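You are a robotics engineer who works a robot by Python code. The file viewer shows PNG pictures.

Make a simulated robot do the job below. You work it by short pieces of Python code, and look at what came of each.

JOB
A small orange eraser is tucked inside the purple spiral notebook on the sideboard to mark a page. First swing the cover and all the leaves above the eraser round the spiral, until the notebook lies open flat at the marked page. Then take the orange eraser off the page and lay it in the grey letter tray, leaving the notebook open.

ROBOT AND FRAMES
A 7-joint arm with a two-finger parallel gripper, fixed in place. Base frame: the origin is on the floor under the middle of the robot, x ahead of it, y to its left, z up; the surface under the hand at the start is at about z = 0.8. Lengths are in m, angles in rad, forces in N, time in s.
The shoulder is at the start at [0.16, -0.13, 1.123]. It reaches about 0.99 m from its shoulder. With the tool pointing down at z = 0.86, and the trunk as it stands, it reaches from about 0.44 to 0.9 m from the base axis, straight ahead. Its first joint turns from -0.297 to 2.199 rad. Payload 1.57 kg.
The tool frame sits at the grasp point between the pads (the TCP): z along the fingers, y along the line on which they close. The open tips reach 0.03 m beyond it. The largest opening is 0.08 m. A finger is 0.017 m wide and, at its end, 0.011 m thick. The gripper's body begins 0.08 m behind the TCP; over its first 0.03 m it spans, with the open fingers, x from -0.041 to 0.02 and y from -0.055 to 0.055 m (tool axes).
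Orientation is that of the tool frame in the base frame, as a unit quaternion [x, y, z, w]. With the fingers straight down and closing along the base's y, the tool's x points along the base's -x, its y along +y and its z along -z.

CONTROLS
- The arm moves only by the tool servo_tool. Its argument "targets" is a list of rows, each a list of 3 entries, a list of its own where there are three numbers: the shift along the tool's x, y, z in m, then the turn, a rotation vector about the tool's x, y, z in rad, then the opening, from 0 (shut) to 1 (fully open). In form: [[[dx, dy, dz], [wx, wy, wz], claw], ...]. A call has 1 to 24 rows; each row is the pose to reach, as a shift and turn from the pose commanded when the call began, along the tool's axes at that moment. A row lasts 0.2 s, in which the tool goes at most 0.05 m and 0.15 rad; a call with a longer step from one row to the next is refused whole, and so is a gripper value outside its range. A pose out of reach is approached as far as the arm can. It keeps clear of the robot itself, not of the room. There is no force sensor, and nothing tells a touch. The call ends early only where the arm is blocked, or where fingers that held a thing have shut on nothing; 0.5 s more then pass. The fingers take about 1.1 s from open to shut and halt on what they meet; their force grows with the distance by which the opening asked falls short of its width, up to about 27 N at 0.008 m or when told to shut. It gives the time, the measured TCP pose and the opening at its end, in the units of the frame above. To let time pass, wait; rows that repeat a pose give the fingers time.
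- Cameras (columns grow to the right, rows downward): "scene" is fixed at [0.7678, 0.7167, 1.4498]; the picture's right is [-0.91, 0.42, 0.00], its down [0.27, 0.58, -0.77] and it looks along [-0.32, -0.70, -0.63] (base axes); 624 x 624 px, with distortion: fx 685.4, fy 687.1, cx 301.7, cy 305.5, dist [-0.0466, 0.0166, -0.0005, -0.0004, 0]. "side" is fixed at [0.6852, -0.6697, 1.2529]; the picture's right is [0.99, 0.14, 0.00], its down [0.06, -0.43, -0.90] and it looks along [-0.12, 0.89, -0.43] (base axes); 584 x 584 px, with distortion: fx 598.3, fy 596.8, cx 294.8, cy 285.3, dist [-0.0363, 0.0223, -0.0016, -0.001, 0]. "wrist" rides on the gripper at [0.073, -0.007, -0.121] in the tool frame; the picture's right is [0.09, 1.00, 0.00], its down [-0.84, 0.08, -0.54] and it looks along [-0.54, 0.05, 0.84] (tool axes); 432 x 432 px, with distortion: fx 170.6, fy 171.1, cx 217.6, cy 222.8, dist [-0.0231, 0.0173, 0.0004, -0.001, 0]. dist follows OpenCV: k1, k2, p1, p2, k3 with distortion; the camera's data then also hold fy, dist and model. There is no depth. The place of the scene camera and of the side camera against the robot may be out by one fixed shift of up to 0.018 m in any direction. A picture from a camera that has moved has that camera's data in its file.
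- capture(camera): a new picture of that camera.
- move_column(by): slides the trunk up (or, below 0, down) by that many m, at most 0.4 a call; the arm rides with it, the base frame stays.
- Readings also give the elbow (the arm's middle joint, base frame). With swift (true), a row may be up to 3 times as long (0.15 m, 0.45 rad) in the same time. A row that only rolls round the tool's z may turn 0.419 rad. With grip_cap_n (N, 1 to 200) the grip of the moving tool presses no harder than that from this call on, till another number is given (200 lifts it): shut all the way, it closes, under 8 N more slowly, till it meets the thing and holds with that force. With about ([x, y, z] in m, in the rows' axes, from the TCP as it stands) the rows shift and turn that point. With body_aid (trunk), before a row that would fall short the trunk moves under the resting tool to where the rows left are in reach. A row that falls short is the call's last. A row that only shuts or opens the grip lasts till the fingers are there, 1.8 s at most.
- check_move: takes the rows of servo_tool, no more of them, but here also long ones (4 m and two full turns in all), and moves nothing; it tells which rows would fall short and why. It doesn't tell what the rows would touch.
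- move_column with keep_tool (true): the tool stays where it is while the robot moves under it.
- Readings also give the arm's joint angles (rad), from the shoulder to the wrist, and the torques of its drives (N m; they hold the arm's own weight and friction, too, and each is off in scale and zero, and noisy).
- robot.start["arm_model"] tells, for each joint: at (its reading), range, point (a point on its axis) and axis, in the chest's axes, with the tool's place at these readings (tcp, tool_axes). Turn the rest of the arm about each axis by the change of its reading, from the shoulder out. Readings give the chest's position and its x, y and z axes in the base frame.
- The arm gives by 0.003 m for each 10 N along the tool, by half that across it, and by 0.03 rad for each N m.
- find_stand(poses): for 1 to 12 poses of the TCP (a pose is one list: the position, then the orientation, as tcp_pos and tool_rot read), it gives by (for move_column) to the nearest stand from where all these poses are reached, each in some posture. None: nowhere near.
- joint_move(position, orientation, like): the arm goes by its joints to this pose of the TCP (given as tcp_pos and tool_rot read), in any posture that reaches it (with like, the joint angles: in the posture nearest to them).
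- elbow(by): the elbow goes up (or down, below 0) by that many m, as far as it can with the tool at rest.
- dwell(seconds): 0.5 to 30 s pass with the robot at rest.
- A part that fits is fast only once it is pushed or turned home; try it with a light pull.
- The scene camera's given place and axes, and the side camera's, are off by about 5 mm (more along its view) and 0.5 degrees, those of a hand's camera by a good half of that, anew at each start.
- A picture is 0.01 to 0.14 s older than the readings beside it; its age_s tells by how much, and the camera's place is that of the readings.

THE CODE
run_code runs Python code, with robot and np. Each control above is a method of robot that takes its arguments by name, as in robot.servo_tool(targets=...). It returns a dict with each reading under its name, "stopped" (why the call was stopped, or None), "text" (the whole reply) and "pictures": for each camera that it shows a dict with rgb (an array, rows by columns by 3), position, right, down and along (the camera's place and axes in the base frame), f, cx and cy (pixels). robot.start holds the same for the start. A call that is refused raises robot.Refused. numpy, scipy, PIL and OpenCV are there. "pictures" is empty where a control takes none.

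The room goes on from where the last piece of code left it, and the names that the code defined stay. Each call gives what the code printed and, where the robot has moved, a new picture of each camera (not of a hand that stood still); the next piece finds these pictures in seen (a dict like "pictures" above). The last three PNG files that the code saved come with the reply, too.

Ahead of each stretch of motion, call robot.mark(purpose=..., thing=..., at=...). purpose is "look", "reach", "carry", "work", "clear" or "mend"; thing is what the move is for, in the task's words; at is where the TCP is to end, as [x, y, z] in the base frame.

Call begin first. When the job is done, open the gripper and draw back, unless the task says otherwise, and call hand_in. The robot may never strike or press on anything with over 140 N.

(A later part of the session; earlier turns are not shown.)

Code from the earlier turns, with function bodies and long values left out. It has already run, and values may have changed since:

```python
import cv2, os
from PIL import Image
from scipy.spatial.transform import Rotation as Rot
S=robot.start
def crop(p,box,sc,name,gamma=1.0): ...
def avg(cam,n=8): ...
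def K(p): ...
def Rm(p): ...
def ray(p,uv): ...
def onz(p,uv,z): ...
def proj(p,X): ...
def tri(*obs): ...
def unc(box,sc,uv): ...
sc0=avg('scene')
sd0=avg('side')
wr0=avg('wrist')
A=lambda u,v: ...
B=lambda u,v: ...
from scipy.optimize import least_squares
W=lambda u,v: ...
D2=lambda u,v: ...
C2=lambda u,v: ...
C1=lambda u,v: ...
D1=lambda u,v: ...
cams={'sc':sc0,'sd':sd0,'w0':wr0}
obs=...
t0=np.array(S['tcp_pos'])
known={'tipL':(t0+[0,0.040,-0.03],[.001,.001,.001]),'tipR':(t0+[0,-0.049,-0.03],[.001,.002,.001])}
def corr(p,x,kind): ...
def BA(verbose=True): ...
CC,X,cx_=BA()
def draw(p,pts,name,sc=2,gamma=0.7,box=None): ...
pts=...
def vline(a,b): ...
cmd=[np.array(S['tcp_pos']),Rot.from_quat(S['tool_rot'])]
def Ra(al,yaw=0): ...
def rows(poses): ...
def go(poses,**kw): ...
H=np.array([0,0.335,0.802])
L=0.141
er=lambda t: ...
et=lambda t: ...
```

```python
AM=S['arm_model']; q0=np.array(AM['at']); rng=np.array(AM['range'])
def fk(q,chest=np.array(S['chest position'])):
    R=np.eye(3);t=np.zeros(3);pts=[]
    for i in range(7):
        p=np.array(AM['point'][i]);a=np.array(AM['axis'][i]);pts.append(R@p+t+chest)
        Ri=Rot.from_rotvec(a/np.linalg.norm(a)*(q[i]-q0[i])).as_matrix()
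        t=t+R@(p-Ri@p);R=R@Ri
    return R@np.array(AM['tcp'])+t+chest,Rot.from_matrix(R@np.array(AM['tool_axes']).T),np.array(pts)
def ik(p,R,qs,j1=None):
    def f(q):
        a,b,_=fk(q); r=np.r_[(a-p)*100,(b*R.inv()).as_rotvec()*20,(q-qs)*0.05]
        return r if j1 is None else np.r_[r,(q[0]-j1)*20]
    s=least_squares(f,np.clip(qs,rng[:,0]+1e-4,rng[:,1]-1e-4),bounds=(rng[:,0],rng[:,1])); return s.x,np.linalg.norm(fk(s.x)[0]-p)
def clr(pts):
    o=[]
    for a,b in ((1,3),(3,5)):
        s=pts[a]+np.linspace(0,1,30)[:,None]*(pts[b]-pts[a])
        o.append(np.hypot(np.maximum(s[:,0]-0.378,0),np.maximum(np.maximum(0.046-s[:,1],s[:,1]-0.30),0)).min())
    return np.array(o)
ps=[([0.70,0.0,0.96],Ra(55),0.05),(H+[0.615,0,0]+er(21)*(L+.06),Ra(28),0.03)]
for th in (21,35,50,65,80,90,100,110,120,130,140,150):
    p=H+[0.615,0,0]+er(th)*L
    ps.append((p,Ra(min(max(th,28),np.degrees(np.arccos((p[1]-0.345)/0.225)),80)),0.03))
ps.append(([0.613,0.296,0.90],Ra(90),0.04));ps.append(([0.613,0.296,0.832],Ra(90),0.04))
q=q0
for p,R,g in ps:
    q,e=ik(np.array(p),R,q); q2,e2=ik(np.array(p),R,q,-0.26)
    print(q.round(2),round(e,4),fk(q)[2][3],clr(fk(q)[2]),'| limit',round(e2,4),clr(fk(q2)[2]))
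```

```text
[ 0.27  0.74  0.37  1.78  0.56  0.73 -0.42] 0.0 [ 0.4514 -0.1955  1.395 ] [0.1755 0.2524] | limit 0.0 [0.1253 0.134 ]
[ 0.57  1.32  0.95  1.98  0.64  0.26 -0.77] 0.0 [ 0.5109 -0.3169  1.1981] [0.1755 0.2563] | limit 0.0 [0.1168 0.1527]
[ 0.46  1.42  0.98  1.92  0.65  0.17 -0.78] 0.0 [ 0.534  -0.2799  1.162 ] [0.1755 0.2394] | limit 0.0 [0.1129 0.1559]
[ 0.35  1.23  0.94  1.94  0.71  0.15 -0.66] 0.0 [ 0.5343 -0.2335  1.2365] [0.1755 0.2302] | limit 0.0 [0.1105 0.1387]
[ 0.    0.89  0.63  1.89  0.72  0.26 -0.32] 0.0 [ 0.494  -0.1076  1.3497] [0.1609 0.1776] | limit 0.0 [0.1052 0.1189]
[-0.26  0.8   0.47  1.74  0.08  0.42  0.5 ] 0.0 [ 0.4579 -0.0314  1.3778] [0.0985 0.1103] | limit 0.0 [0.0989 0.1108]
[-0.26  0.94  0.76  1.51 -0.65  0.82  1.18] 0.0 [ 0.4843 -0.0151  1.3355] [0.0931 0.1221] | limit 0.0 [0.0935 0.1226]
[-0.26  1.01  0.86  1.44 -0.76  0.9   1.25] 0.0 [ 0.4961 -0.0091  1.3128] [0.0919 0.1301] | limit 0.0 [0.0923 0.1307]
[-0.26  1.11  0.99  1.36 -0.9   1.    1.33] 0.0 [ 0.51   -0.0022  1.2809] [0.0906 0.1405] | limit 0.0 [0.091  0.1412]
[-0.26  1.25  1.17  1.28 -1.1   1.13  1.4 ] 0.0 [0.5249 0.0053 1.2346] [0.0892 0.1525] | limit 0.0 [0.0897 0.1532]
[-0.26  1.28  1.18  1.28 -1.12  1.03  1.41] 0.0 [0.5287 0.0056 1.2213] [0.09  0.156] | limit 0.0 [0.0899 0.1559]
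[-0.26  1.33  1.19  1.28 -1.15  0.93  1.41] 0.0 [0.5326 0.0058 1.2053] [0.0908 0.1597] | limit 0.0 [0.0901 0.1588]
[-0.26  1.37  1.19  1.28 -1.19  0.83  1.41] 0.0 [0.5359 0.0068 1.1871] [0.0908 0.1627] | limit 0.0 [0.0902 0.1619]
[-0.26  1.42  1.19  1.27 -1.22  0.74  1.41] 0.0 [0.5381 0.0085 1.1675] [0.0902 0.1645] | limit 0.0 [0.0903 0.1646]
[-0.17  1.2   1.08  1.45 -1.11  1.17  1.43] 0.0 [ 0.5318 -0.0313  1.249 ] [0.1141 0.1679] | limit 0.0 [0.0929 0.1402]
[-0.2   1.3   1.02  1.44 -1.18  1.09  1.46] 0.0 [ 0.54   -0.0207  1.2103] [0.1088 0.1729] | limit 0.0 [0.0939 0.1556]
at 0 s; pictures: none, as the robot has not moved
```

```python
from math import comb
def bez(P,s):
    P=np.array(P,float);n=len(P)-1
    return sum(comb(n,i)*(1-s)**(n-i)*s**i*P[i] for i in range(n+1))
def ease(n,a=0.25):
    t=np.linspace(0,1,401); v=np.minimum(1,np.minimum(t,1-t)/a+0.12); c=np.cumsum(v);c=(c-c[0])/(c[-1]-c[0])
    return np.interp(np.arange(1,n+1)/n,t,c)
def path(ctrl,R1,g0,g1,n,rot_end=1.0,rot_start=0.0,g_end=0.8):
    Pn=[cmd[0]]+list(ctrl); ss=np.linspace(0,1,200); xs=np.array([bez(Pn,s) for s in ss])
    l=np.r_[0,np.cumsum(np.linalg.norm(np.diff(xs,axis=0),axis=1))]; rv=(R1*cmd[1].inv()).as_rotvec()
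    return [(bez(Pn,np.interp(u*l[-1],l,ss)),Rot.from_rotvec(rv*np.clip((u-rot_start)/(rot_end-rot_start),0,1))*cmd[1],g0+(g1-g0)*min(1,u/g_end)) for u in ease(n)]
pre=H+[0.615,0,0]+er(21)*(L+.055)
ps=path([[0.70,-0.10,0.96],[0.615,0.03,0.92],pre],Ra(27),0.08,0.03,17)
robot.mark(purpose='reach',thing='cover and leaves above the eraser of the purple spiral notebook',at=pre.tolist())
r1=go(ps)
```

```text
time_s: 4.5
tcp_pos: [0.6146, 0.1522, 0.8736]
tool_rot: [0.0, 0.853, 0.522, -0.001]
gripper_width: 0.03
joint angles: [0.518, 1.276, 0.885, 1.981, 0.918, 0.326, -1.012]
joint torques: [-1.21, -22.18, 2.52, -1.81, 0.84, 1.07, -0.03]
elbow: [0.5168, -0.3001, 1.2162]
joints allow a turn about the tool's z of: [4.363, -3.84]
trunk travel left (down, up): [-0.698, 0.092]
chest position: [0.1619, -0.0, 1.1209]
chest axes: [[1.0, 0.0, -0.0006], [0.0, 1.0, -0.0001], [0.0006, 0.0001, 1.0]]
err [-0.0004  0.0002  0.0014] [-0.0012  0.0017  0.001 ]
at 4 s; pictures: scene, wrist, side
```

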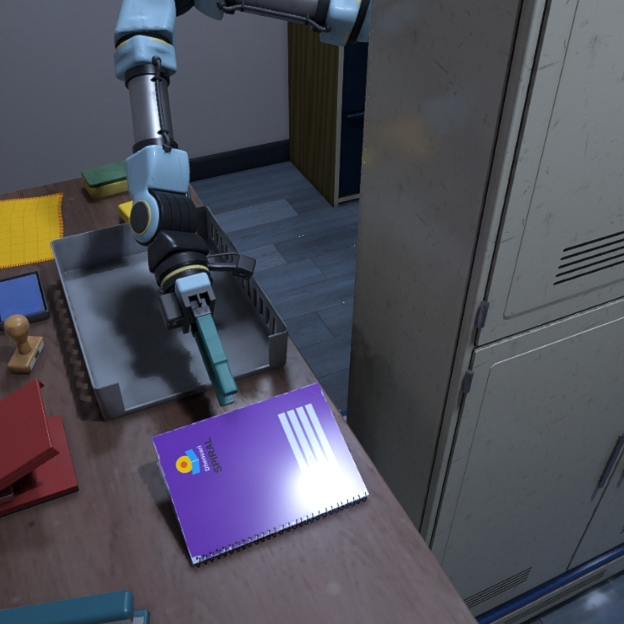

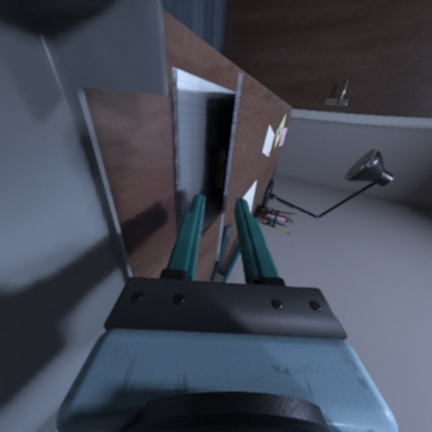

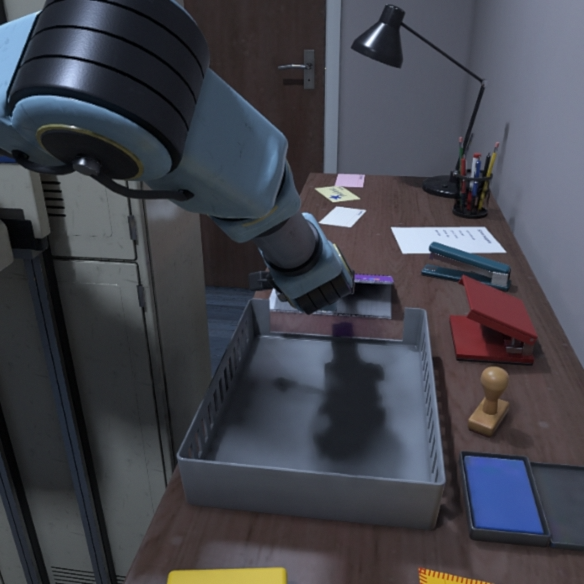

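```python
w1=avg('wrist');sc1=avg('scene')
crop(w1,(150,50,280,220),7,'a.png',0.55)
w1c=corr(w1,cx_[12:18],'w')
draw(w1c,{k:X[k] for k in ('free-','free+','spine-','tr_post-t','tr_post-b')},'b.png',4,0.6,(60,40,300,300))
def tool(r,v): return np.array(r['tcp_pos'])+Rot.from_quat(r['tool_rot']).apply(v)
draw(CC['sc'],{'u':tool(r1,[[-.0085,.015,.03],[.0085,.015,.03],[.0085,.026,.03],[-.0085,.026,.03],[-.0085,.015,.03]]),'l':tool(r1,[[-.0085,-.015,.03],[.0085,-.015,.03]])},'c.png',10,0.7,(190,350,270,430))
```

```text
at 4 s; pictures: a.png, b.png, c.png
```

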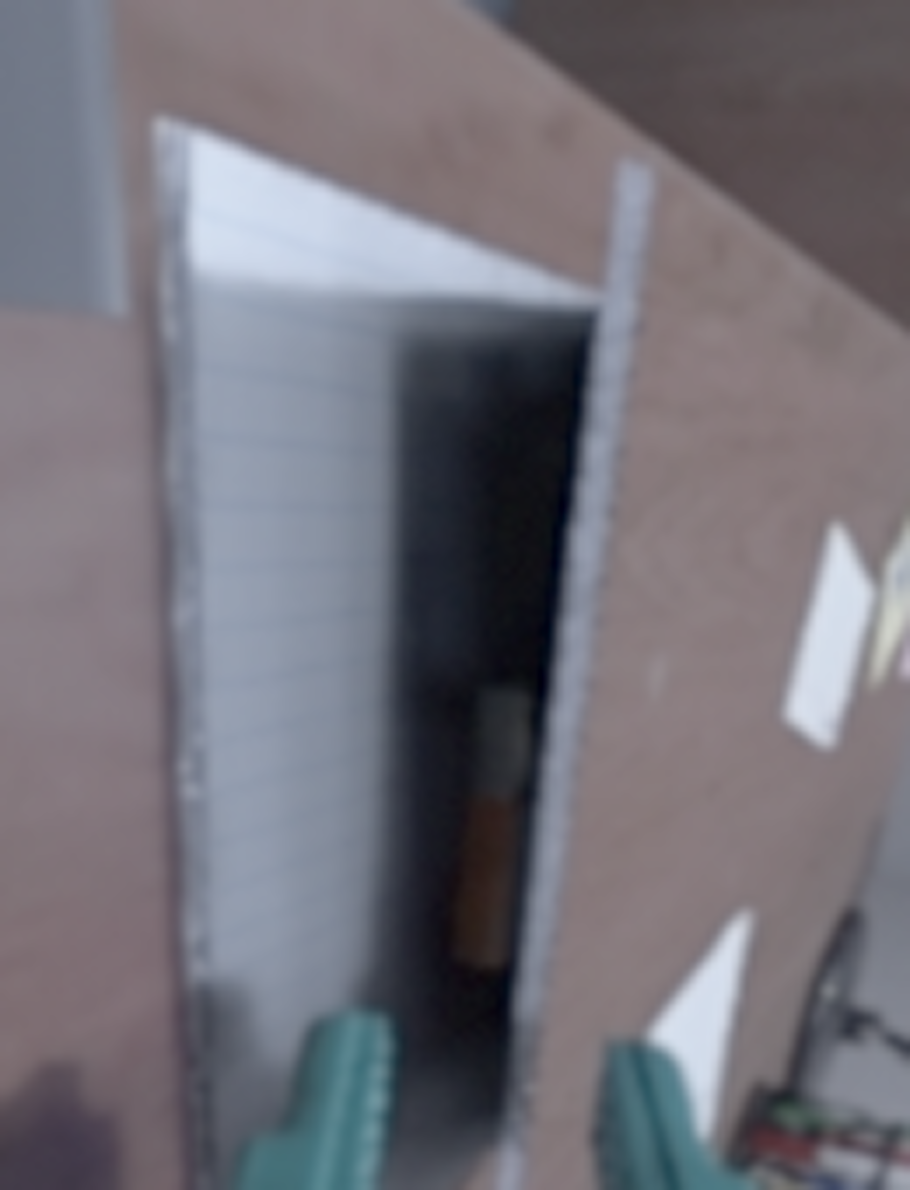

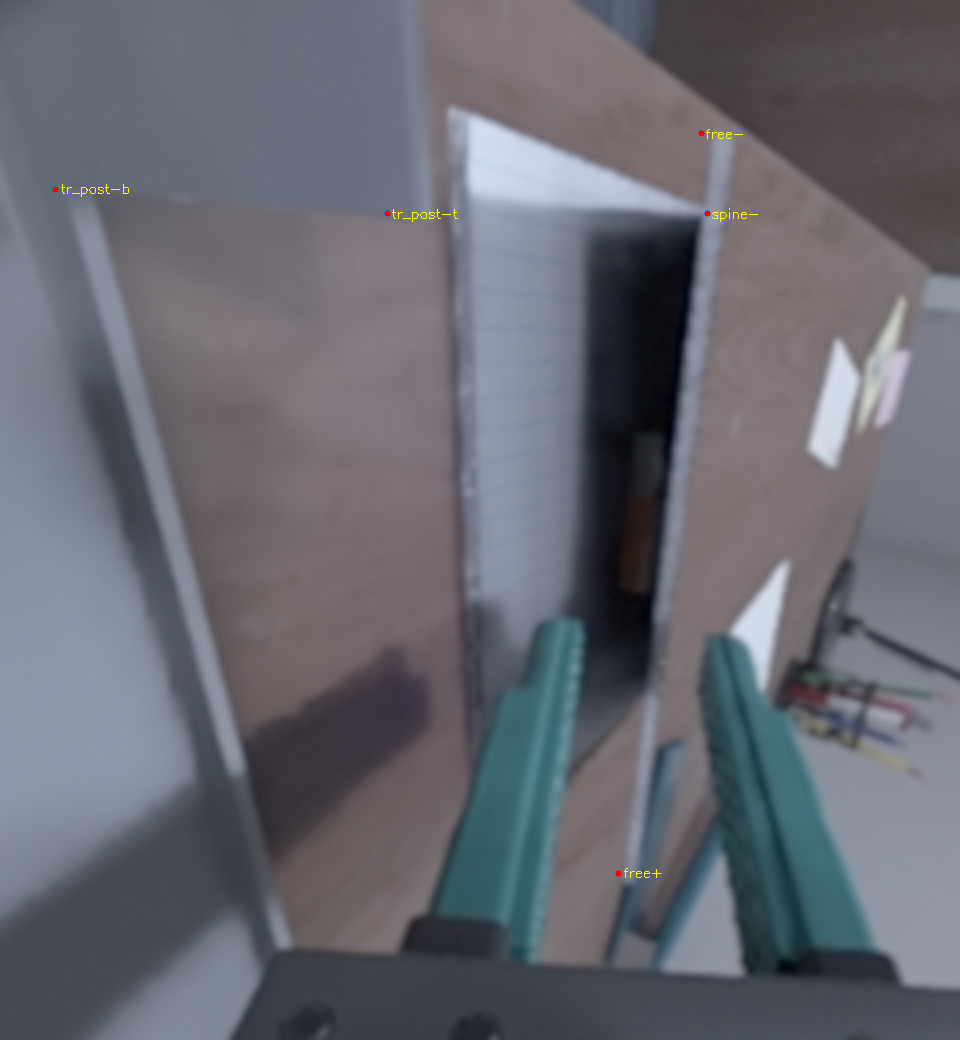

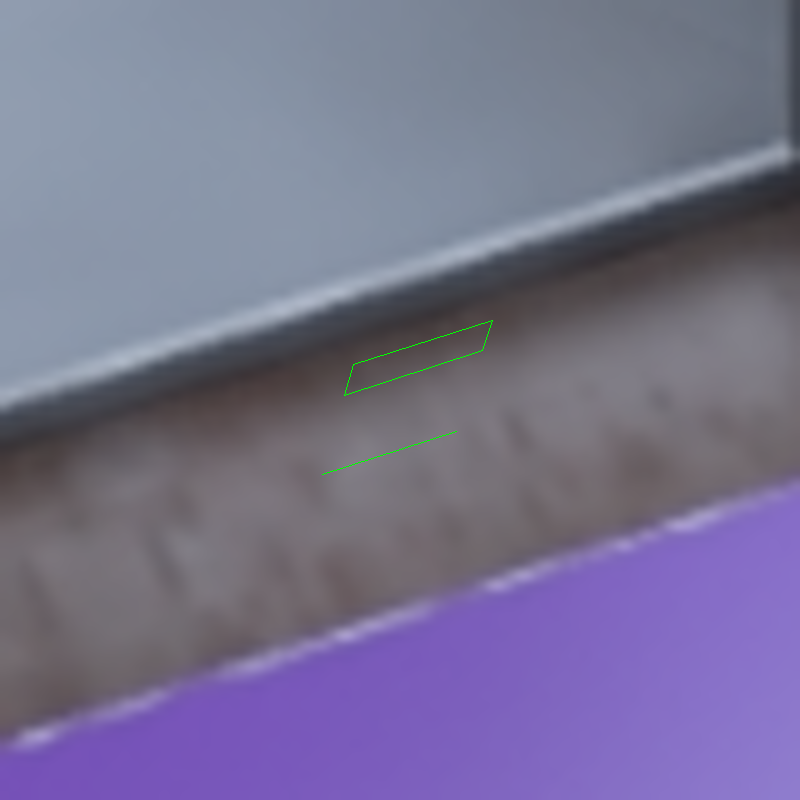

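```python
Wa=lambda u,v:unc((150,50),7,(u,v)); Wb=lambda u,v:unc((60,40),4,(u,v))
cams['w1']=w1
obs['free-']['w1']=Wa(654,165); obs['free+']['w1']=Wb(637,885)
obs['tr_post-t']['w1']=Wb(430,220); obs['tr_post-b']['w1']=Wb(86,197)
obs['bot-']={'w1':Wa(188,129),'sd':unc((255,255),8,(75,432))}
del obs['bot-']
obs['er-']={'w1':Wa(478,686),'sd':unc((255,255),8,(478,250))}
obs['er+']={'w1':Wa(452,962),'sd':unc((255,255),8,(757,272))}
CC,X,cx_=BA()
w1c=CC['w1']
def onx(p,uv,x):
    o,d=ray(p,uv); return o+d*(x-o[0])/d[0]
for n,uv in (('page corner',(188,129)),('table corner',(154,116)),('leaf under',(617,157))): print(n,onx(w1c,Wa(*uv),X['free-'][0]))
def withim(c,p): q=dict(c);q['rgb']=p['rgb'];return q
draw(withim(CC['sc'],sc1),{'u':tool(r1,[[-.0085,.015,.03],[.0085,.015,.03],[.0085,.026,.03],[-.0085,.026,.03],[-.0085,.015,.03]]),'l':tool(r1,[[-.0085,-.015,.03],[.0085,-.015,.03]])},'c.png',10,0.7,(190,350,270,430))
draw(w1c,{'u':tool(r1,[[-.0085,.015,.03],[.0085,.015,.03],[.0085,.026,.03],[-.0085,.026,.03],[-.0085,.015,.03]]),'l':tool(r1,[[-.0085,-.015,.03],[.0085,-.015,.03],[.0085,-.026,.03]])},'b.png',8,0.7,(170,170,270,250))
```

```text
[[ 0.0024 -0.004   0.0006]
 [ 0.0029  0.0014  0.0046]
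 [-0.0027  0.0052  0.0009]
 [-0.0022  0.0028 -0.003 ]
 [-0.002   0.0001 -0.0069]
 [ 0.0003 -0.0024  0.0001]
 [-0.0006  0.003   0.0049]] 16.983066414882547
free+ [0.7152 0.1983 0.8597] [0.0012 0.0019 0.0013] {'sc': [-0.1, -0.1], 'sd': [0.1, -0.4], 'w1': [-0.4, -0.3]}
free- [0.5111 0.1989 0.8597] [0.0011 0.0022 0.0014] {'sc': [-0.2, 0.1], 'sd': [-0.6, -0.3], 'w1': [-0.1, 0.1]}
spine+ [0.7162 0.3338 0.8077] [0.0014 0.0022 0.0019] {'sc': [0.2, -0.1], 'sd': [0.4, 0.1]}
spine- [0.5111 0.3337 0.8078] [0.0015 0.0024 0.0021] {'sc': [-0.0, 0.0], 'sd': [-0.0, -0.0]}
knob [ 0.8301 -0.0573  0.8597] [0.0011 0.0017 0.0013] {'sc': [-0.0, 0.1], 'sd': [-0.1, -0.2], 'w0': [-0.2, -0.0]}
pad1 [ 0.7881 -0.2409  0.8124] [0.0011 0.0017 0.0015] {'sc': [0.8, -0.0], 'sd': [1.0, -0.1], 'w0': [0.0, -0.6]}
pad2 [ 0.7888 -0.135   0.8138] [0.001  0.0017 0.0014] {'sc': [-0.2, 0.0], 'sd': [0.1, -0.0], 'w0': [0.0, -0.3]}
pad3 [ 0.8583 -0.1359  0.8153] [0.0013 0.0021 0.002 ] {'sd': [-0.6, 0.2], 'w0': [-0.1, 1.4]}
pad4 [ 0.8588 -0.2406  0.8126] [0.0012 0.0019 0.0019] {'sd': [-0.5, 0.1], 'w0': [-0.1, 1.1]}
cloth [ 0.7384 -0.2796  0.7991] [0.0011 0.0019 0.0018] {'sd': [-0.0, -0.0], 'w0': [-0.0, 0.0]}
punchb1 [0.8056 0.0735 0.8096] [0.0012 0.0018 0.0013] {'sc': [0.4, -0.1], 'sd': [0.7, 0.4], 'w0': [0.4, 0.0]}
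punchb2 [0.8059 0.1891 0.81  ] [0.0013 0.002  0.0016] {'sc': [-0.2, 0.0], 'sd': [-0.2, 0.0]}
puncht1 [0.8177 0.0767 0.8802] [0.0011 0.0017 0.0012] {'sc': [0.1, 0.0], 'sd': [0.1, -0.1], 'w0': [-0.0, -0.0]}
puncht2 [0.8179 0.1881 0.8817] [0.0013 0.002  0.0015] {'sc': [-0.2, 0.0], 'sd': [-0.3, 0.0]}
puncht3 [0.8127 0.077  0.8684] [0.0011 0.0017 0.0012] {'sc': [-0.3, 0.0], 'sd': [-0.0, 0.0], 'w0': [0.1, -0.3]}
tr_bk+ [ 0.7568 -0.2376  0.8619] [0.001  0.0016 0.0014] {'sc': [-0.3, 0.1], 'sd': [-0.0, 0.0], 'w0': [0.0, -0.2]}
tr_bk- [ 0.5075 -0.2381  0.8632] [0.0017 0.0021 0.0017] {'sc': [-0.2, 0.1], 'sd': [-0.1, -0.0]}
tr_post+t [0.7303 0.104  0.8634] [0.0012 0.0019 0.0012] {'sc': [0.1, -0.0], 'sd': [0.1, 0.0]}
tr_post+b [0.7302 0.1008 0.8116] [0.0012 0.0019 0.0013] {'sc': [-0.2, 0.0], 'sd': [-0.2, -0.0]}
tr_post-t [0.5347 0.1038 0.864 ] [0.0012 0.0019 0.0014] {'sc': [0.4, -0.2], 'sd': [0.4, 0.3], 'w1': [0.0, 0.0]}
tr_post-b [0.5355 0.1004 0.8116] [0.0012 0.0018 0.0015] {'sc': [-0.0, 0.1], 'sd': [0.1, -0.1], 'w1': [-0.0, -0.0]}
tipL [ 0.8283 -0.1561  0.9304] [0.0008 0.0009 0.0009] {'sd': [-0.1, 0.0]}
tipR [ 0.8283 -0.2466  0.93  ] [0.0008 0.0016 0.0009] {'sd': [-0.0, -0.2]}
er- [0.5822 0.2799 0.804 ] [0.0013 0.0058 0.0031] {'w1': [0.2, 0.0], 'sd': [-0.0, 0.2]}
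er+ [0.6435 0.2782 0.8039] [0.0015 0.004  0.0024] {'w1': [-0.0, -0.0], 'sd': [0.0, -0.0]}
page corner [0.5111 0.1845 0.8062]
table corner [0.5111 0.1788 0.8059]
leaf under [0.5111 0.1949 0.8568]
at 4 s; pictures: c.png, b.png
```

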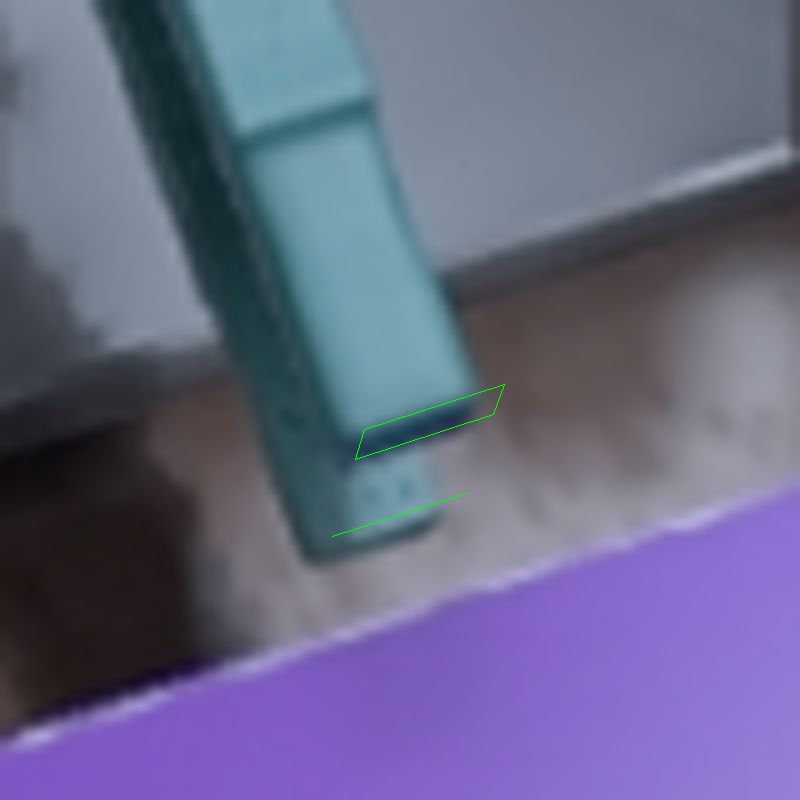

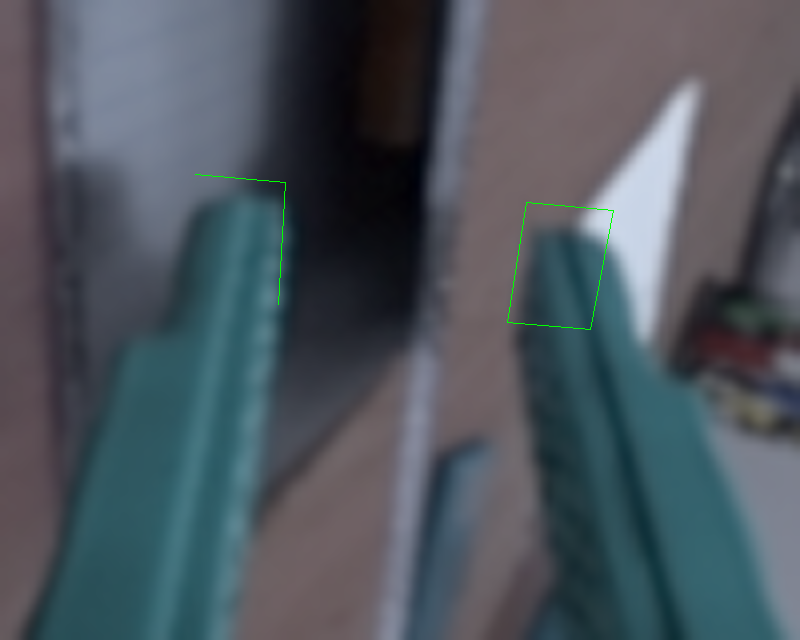

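```python
from scipy.interpolate import PchipInterpolator
H=np.array([0.614,0.3325,0.804]); L=0.145
ins=H+er(22.5)*0.146
robot.mark(purpose='reach',thing='cover and leaves above the eraser of the purple spiral notebook',at=ins.tolist())
r2=go(path([ins],Ra(27),0.03,0.03,5))
keys=np.array([ # phi, rho, alpha, gap
[22.5,.146,27,.03],[40,.146,38,.03],[60,.146,55,.03],[80,.147,70,.03],[97,.148,77,.03],[110,.148,75,.034],[120,.148,71,.042],[128,.148,67.5,.048],[133,.152,65,.048],[134,.162,63.5,.048]])
pk=np.array([H+er(k[0])*k[1] for k in keys]); sk=np.r_[0,np.cumsum(np.linalg.norm(np.diff(pk,axis=0),axis=1))]; sk/=sk[-1]
kf=PchipInterpolator(sk,keys)
sw=[(H+er(k[0])*k[1],Ra(k[2]),k[3]) for k in kf(ease(24,0.2))]
def sim(k,Hh,Ll):
    p=H+er(k[0])*k[1]; Ti=p-0.03*er(k[2])-k[3]/2*et(k[2])-Hh; To=Ti+k[3]*et(k[2])
    lo=np.degrees(np.arctan2(Ti[2],-Ti[1])); h=To@et(k[2])
    if np.linalg.norm(To)>Ll: return lo,180,-1
    hi=k[2]+np.degrees(np.arcsin(h/Ll))-1.6
    return lo,hi,(np.sqrt(Ll**2-h*h)-To@er(k[2]))*1000
for k,s in zip(kf(ease(24,0.2)),sw):
    print(k,'wy %.3f'%(s[0][1]-0.225*np.cos(np.radians(k[2]))),np.round(sim(k,H,L)),np.round(sim(k,H+[0,.004,.002],L+.002)),np.round(sim(k,H-[0,.004,0],L-.004)))
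print(robot.check_move(targets=rows(sw))['text'])
```

```text
time_s: 5.8
tcp_pos: [0.613, 0.1975, 0.8594]
tool_rot: [0.0, 0.853, 0.522, -0.001]
gripper_width: 0.03
joint angles: [0.449, 1.356, 0.934, 1.936, 0.935, 0.236, -1.026]
joint torques: [-0.84, -22.62, 4.03, -1.28, 0.84, 1.07, -0.07]
elbow: [0.5325, -0.2749, 1.1845]
joints allow a turn about the tool's z of: [4.363, -3.84]
trunk travel left (down, up): [-0.698, 0.092]
chest position: [0.1619, 0.0001, 1.1209]
chest axes: [[1.0, -0.0001, -0.0007], [0.0001, 1.0, -0.0002], [0.0007, 0.0002, 1.0]]
err [-0.001  -0.0001 -0.0005] [-0.0012  0.0017  0.001 ]
[23.814   0.146  27.7011  0.03  ] wy -0.000 [16. 28. 29.] [14. 27. 29.] [16. 29. 29.]
[26.3154  0.146  29.0969  0.03  ] wy 0.005 [18. 31. 29.] [17. 29. 29.] [19. 32. 28.]
[30.0048  0.146  31.2952  0.03  ] wy 0.014 [22. 34. 29.] [21. 33. 28.] [23. 35. 28.]
[34.8844  0.146  34.44    0.03  ] wy 0.027 [28. 39. 28.] [26. 38. 28.] [29. 40. 27.]
[40.5675  0.146  38.4137  0.03  ] wy 0.045 [34. 45. 28.] [32. 43. 28.] [35. 46. 26.]
[46.2788  0.146  43.0256  0.03  ] wy 0.067 [40. 51. 27.] [38. 49. 28.] [41. 52. 26.]
[51.9924  0.146  48.0969  0.03  ] wy 0.092 [46. 56. 27.] [44. 55. 29.] [47. 58. 25.]
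[57.7018  0.146  53.1118  0.03  ] wy 0.119 [51. 62. 27.] [49. 60. 29.] [53. 64. 25.]
[63.4029  0.1461 57.7683  0.03  ] wy 0.147 [57. 68. 27.] [55. 66. 29.] [59. 70. 24.]
[69.1008  0.1463 62.4526  0.03  ] wy 0.176 [63. 74. 26.] [61. 72. 29.] [65. 75. 23.]
[74.79    0.1467 66.7727  0.03  ] wy 0.205 [69. 79. 25.] [67. 77. 29.] [71. 81. 22.]
[80.4638  0.147  70.2466  0.03  ] wy 0.232 [76. 85. 24.] [74. 83. 28.] [78. 87. 20.]
[86.1183  0.1474 73.3867  0.03  ] wy 0.258 [82. 91. 23.] [80. 89. 28.] [84. 93. 19.]
[91.7581  0.1478 76.0017  0.03  ] wy 0.283 [89. 97. 22.] [87. 95. 27.] [91. 99. 17.]
[97.3893  0.148  76.9973  0.03  ] wy 0.301 [ 96. 103.  20.] [ 94. 100.  26.] [ 98. 105.  14.]
[103.0096   0.148   76.4521   0.0311] wy 0.313 [103. 109.  17.] [101. 107.  24.] [105. 112.  11.]
[108.6225   0.148   75.3122   0.0334] wy 0.323 [110. 116.  13.] [108. 113.  21.] [112. 120.   5.]
[114.2354   0.148   73.5692   0.0369] wy 0.330 [117. 124.   6.] [116. 121.  15.] [119. 180.  -1.]
[119.8463   0.148   71.0647   0.0419] wy 0.333 [124. 180.  -1.] [123. 130.   6.] [126. 180.  -1.]
[125.4543   0.148   68.6614   0.047 ] wy 0.336 [132. 180.  -1.] [131. 180.  -1.] [133. 180.  -1.]
[130.3326   0.1488  66.4712   0.048 ] wy 0.339 [138. 180.  -1.] [138. 180.  -1.] [140. 180.  -1.]
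[133.1535   0.1526  64.8343   0.048 ] wy 0.341 [142. 180.  -1.] [142. 180.  -1.] [143. 180.  -1.]
[133.8778   0.1582  63.9209   0.048 ] wy 0.343 [143. 180.  -1.] [143. 180.  -1.] [144. 180.  -1.]
[134.      0.162  63.5     0.048] wy 0.345 [143. 180.  -1.] [143. 180.  -1.] [144. 180.  -1.]
every row is in reach
at 6 s; pictures: scene, wrist, side
```

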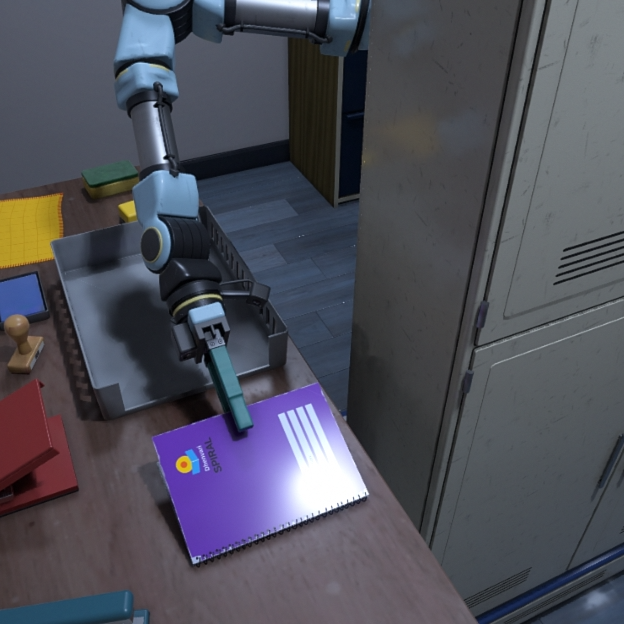

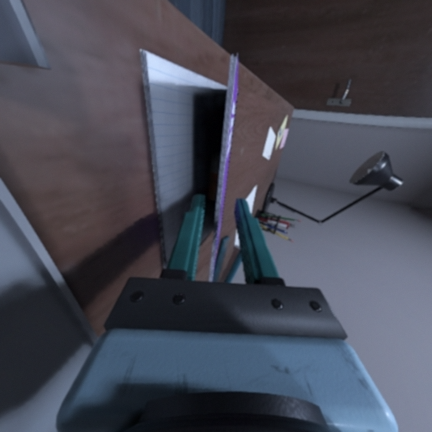

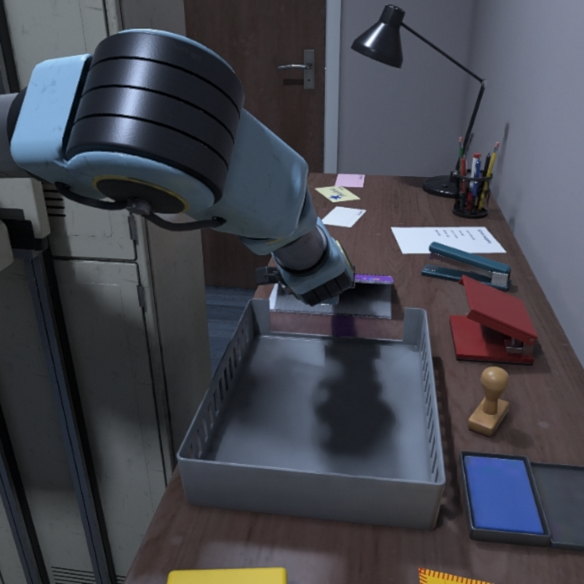

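```python
keys=np.array([ # phi, rho, alpha, gap
[22.5,.146,27,.03],[40,.146,40,.03],[60,.146,57,.03],[80,.146,72,.03],[97,.146,80,.03],[110,.144,79,.03],[120,.141,75,.034],[128,.139,71,.04],[135,.141,67.5,.04],[138,.155,63.5,.04]])
pk=np.array([H+er(k[0])*k[1] for k in keys]); sk=np.r_[0,np.cumsum(np.linalg.norm(np.diff(pk,axis=0),axis=1))]; sk/=sk[-1]
kf=PchipInterpolator(sk,keys)
sw=[(H+er(k[0])*k[1],Ra(k[2]),k[3]) for k in kf(ease(24,0.2))]
for k,s in zip(kf(ease(24,0.2)),sw):
    print(k,'wy %.3f'%(s[0][1]-0.225*np.cos(np.radians(k[2]))),np.round(sim(k,H,L)),np.round(sim(k,H+[0,.004,.002],L+.002)),np.round(sim(k,H-[0,.004,0],L-.004)))
print(robot.check_move(targets=rows(sw))['text'])
w2=avg('wrist');crop(w2,(130,40,280,290),5,'a.png',0.55)
```

```text
[23.8413  0.146  27.9344  0.03  ] wy 0.000 [16. 28. 29.] [14. 27. 29.] [16. 29. 29.]
[26.3947  0.146  29.7424  0.03  ] wy 0.006 [18. 31. 29.] [17. 29. 29.] [19. 32. 28.]
[30.1608  0.146  32.4776  0.03  ] wy 0.016 [22. 34. 29.] [21. 33. 29.] [23. 35. 28.]
[35.142   0.146  36.2188  0.03  ] wy 0.032 [28. 39. 29.] [26. 38. 29.] [28. 41. 27.]
[40.9434  0.146  40.7542  0.03  ] wy 0.052 [34. 45. 28.] [32. 44. 29.] [35. 47. 27.]
[46.7711  0.146  45.6632  0.03  ] wy 0.075 [40. 51. 28.] [38. 49. 29.] [41. 52. 26.]
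[52.6009  0.146  50.7662  0.03  ] wy 0.102 [46. 57. 28.] [44. 55. 29.] [47. 58. 26.]
[58.4309  0.146  55.7304  0.03  ] wy 0.129 [52. 63. 28.] [50. 61. 30.] [53. 64. 25.]
[64.2604  0.146  60.4441  0.03  ] wy 0.158 [58. 69. 27.] [56. 67. 30.] [60. 70. 24.]
[70.0907  0.146  65.126   0.03  ] wy 0.188 [64. 75. 27.] [62. 73. 30.] [66. 76. 24.]
[75.9198  0.146  69.4239  0.03  ] wy 0.218 [70. 80. 26.] [68. 78. 30.] [72. 82. 23.]
[81.7451  0.146  73.0433  0.03  ] wy 0.246 [77. 86. 26.] [74. 84. 30.] [79. 88. 22.]
[87.5634  0.146  76.6829  0.03  ] wy 0.274 [83. 92. 25.] [81. 90. 30.] [85. 94. 21.]
[93.3823  0.146  79.417   0.03  ] wy 0.300 [90. 98. 24.] [88. 96. 29.] [ 92. 100.  19.]
[99.2102  0.1459 79.9646  0.03  ] wy 0.317 [ 97. 104.  23.] [ 95. 102.  28.] [ 99. 107.  17.]
[105.0428   0.145   79.5771   0.03  ] wy 0.329 [105. 110.  22.] [103. 108.  28.] [107. 113.  15.]
[110.9025   0.1438  78.842    0.0301] wy 0.340 [113. 116.  21.] [111. 114.  28.] [114. 120.  13.]
[116.7956   0.142   76.5344   0.0323] wy 0.344 [121. 123.  19.] [119. 120.  27.] [122. 127.   9.]
[122.7634   0.1401  73.6817   0.0363] wy 0.345 [129. 131.  13.] [127. 127.  24.] [130. 180.  -1.]
[128.7804   0.139   70.627    0.04  ] wy 0.345 [137. 141.   1.] [136. 134.  18.] [138. 180.  -1.]
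[134.1235   0.1404  68.1323   0.04  ] wy 0.346 [144. 180.  -1.] [144. 145.   4.] [145. 180.  -1.]
[136.5354   0.1446  65.9741   0.04  ] wy 0.346 [147. 180.  -1.] [147. 180.  -1.] [148. 180.  -1.]
[137.6481   0.1511  64.3649   0.04  ] wy 0.347 [148. 180.  -1.] [148. 180.  -1.] [149. 180.  -1.]
[138.      0.155  63.5     0.04 ] wy 0.347 [148. 180.  -1.] [148. 180.  -1.] [149. 180.  -1.]
every row is in reach
at 6 s; pictures: scene, wrist, side, a.png
```

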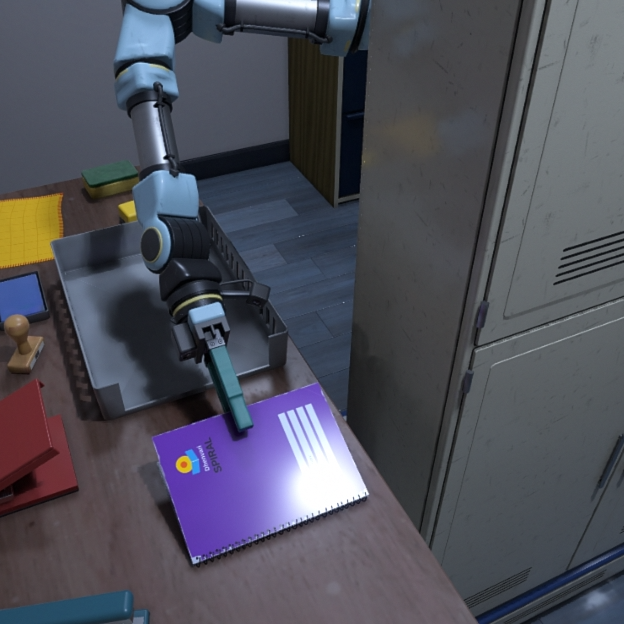

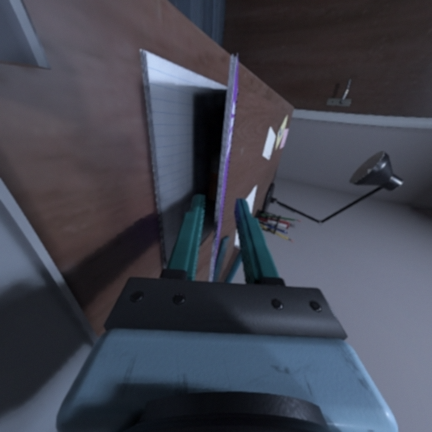

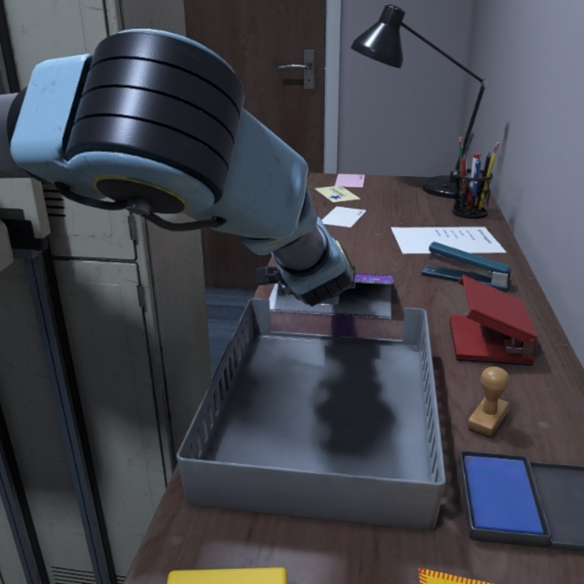

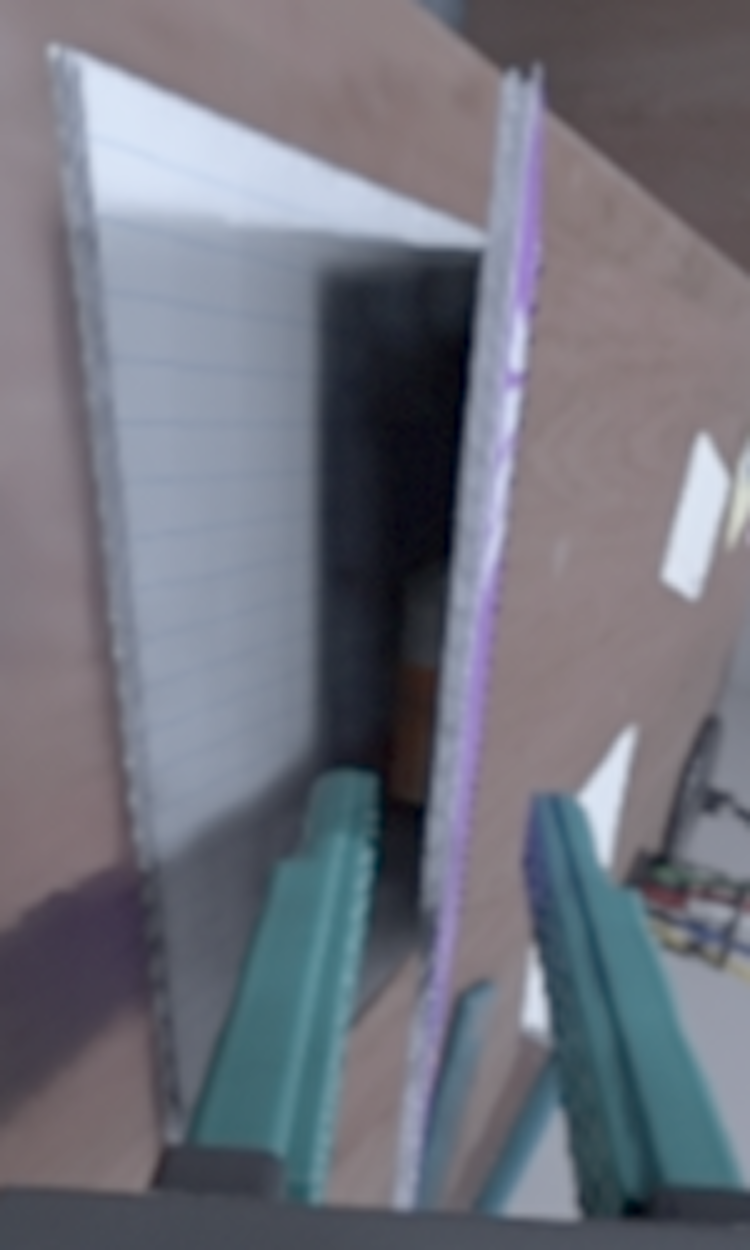

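```python
sw=[]
for k in kf(ease(24,0.2)):
    e=np.interp(k[0],[100,122,130],[0,0.007,0.007])
    sw.append((H+er(k[0])*k[1]-e/2*et(k[2]),Ra(k[2]),k[3]+e))
robot.mark(purpose='work',thing='cover and leaves above the eraser, swung round the spiral',at=sw[-1][0].tolist())
r3=go(sw)
```

```text
time_s: 11.1
tcp_pos: [0.6131, 0.4433, 0.9085]
tool_rot: [0.0, 0.973, 0.229, -0.001]
gripper_width: 0.0474
joint angles: [-0.243, 1.367, 1.229, 1.29, -1.199, 0.85, 1.422]
joint torques: [-1.89, -28.32, 4.79, -3.69, 0.88, -0.21, -0.05]
elbow: [0.5366, -0.0006, 1.1903]
joints allow a turn about the tool's z of: [1.571, -4.363]
trunk travel left (down, up): [-0.698, 0.092]
chest position: [0.1602, 0.0002, 1.1223]
chest axes: [[1.0, 0.0, -0.0006], [0.0, 1.0, -0.0007], [0.0006, 0.0007, 1.0]]
err [-0.0009 -0.0013  0.0023] [-0.0002  0.0019  0.0005]
at 11 s; pictures: scene, wrist, side
```

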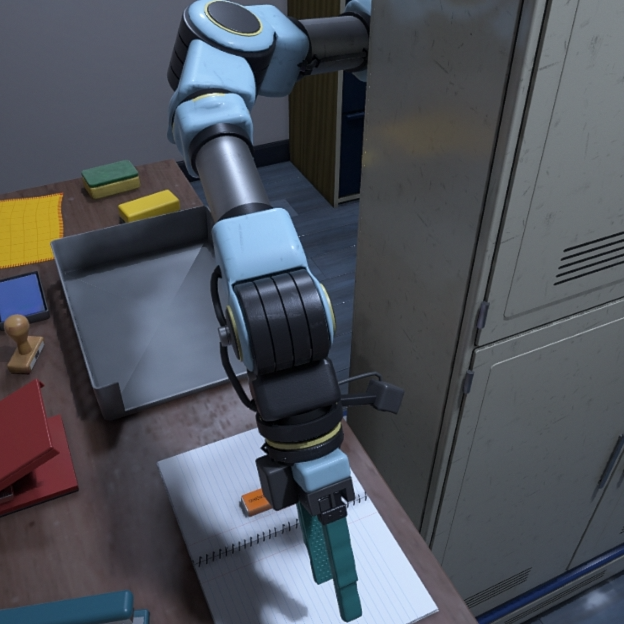

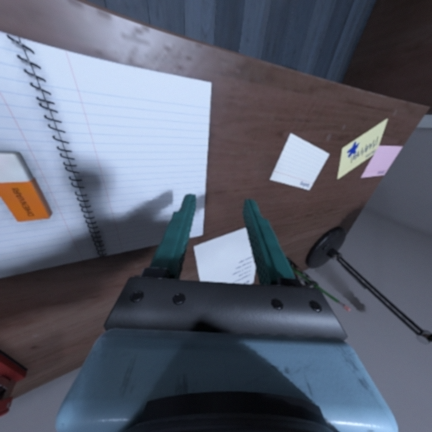

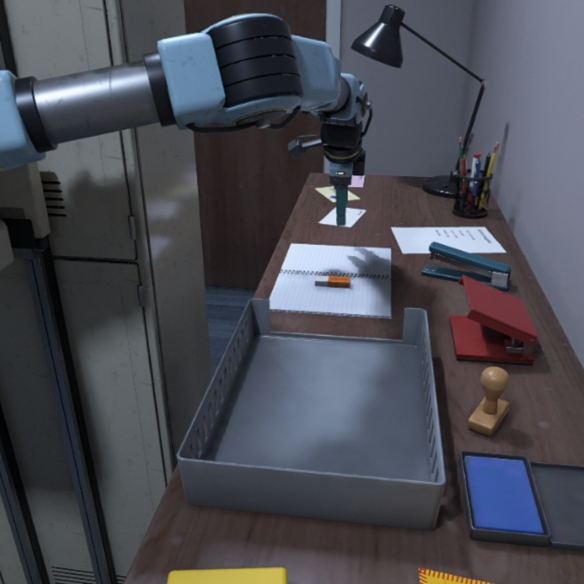

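```python
w3=avg('wrist');sc3=avg('scene');sd3=avg('side')
crop(w3,(0,130,120,270),8,'a.png',0.8)
crop(sc3,(225,470,315,560),10,'b.png',0.8)
crop(sd3,(265,235,400,325),8,'c.png',0.8)
```

```text
at 11 s; pictures: a.png, b.png, c.png
```

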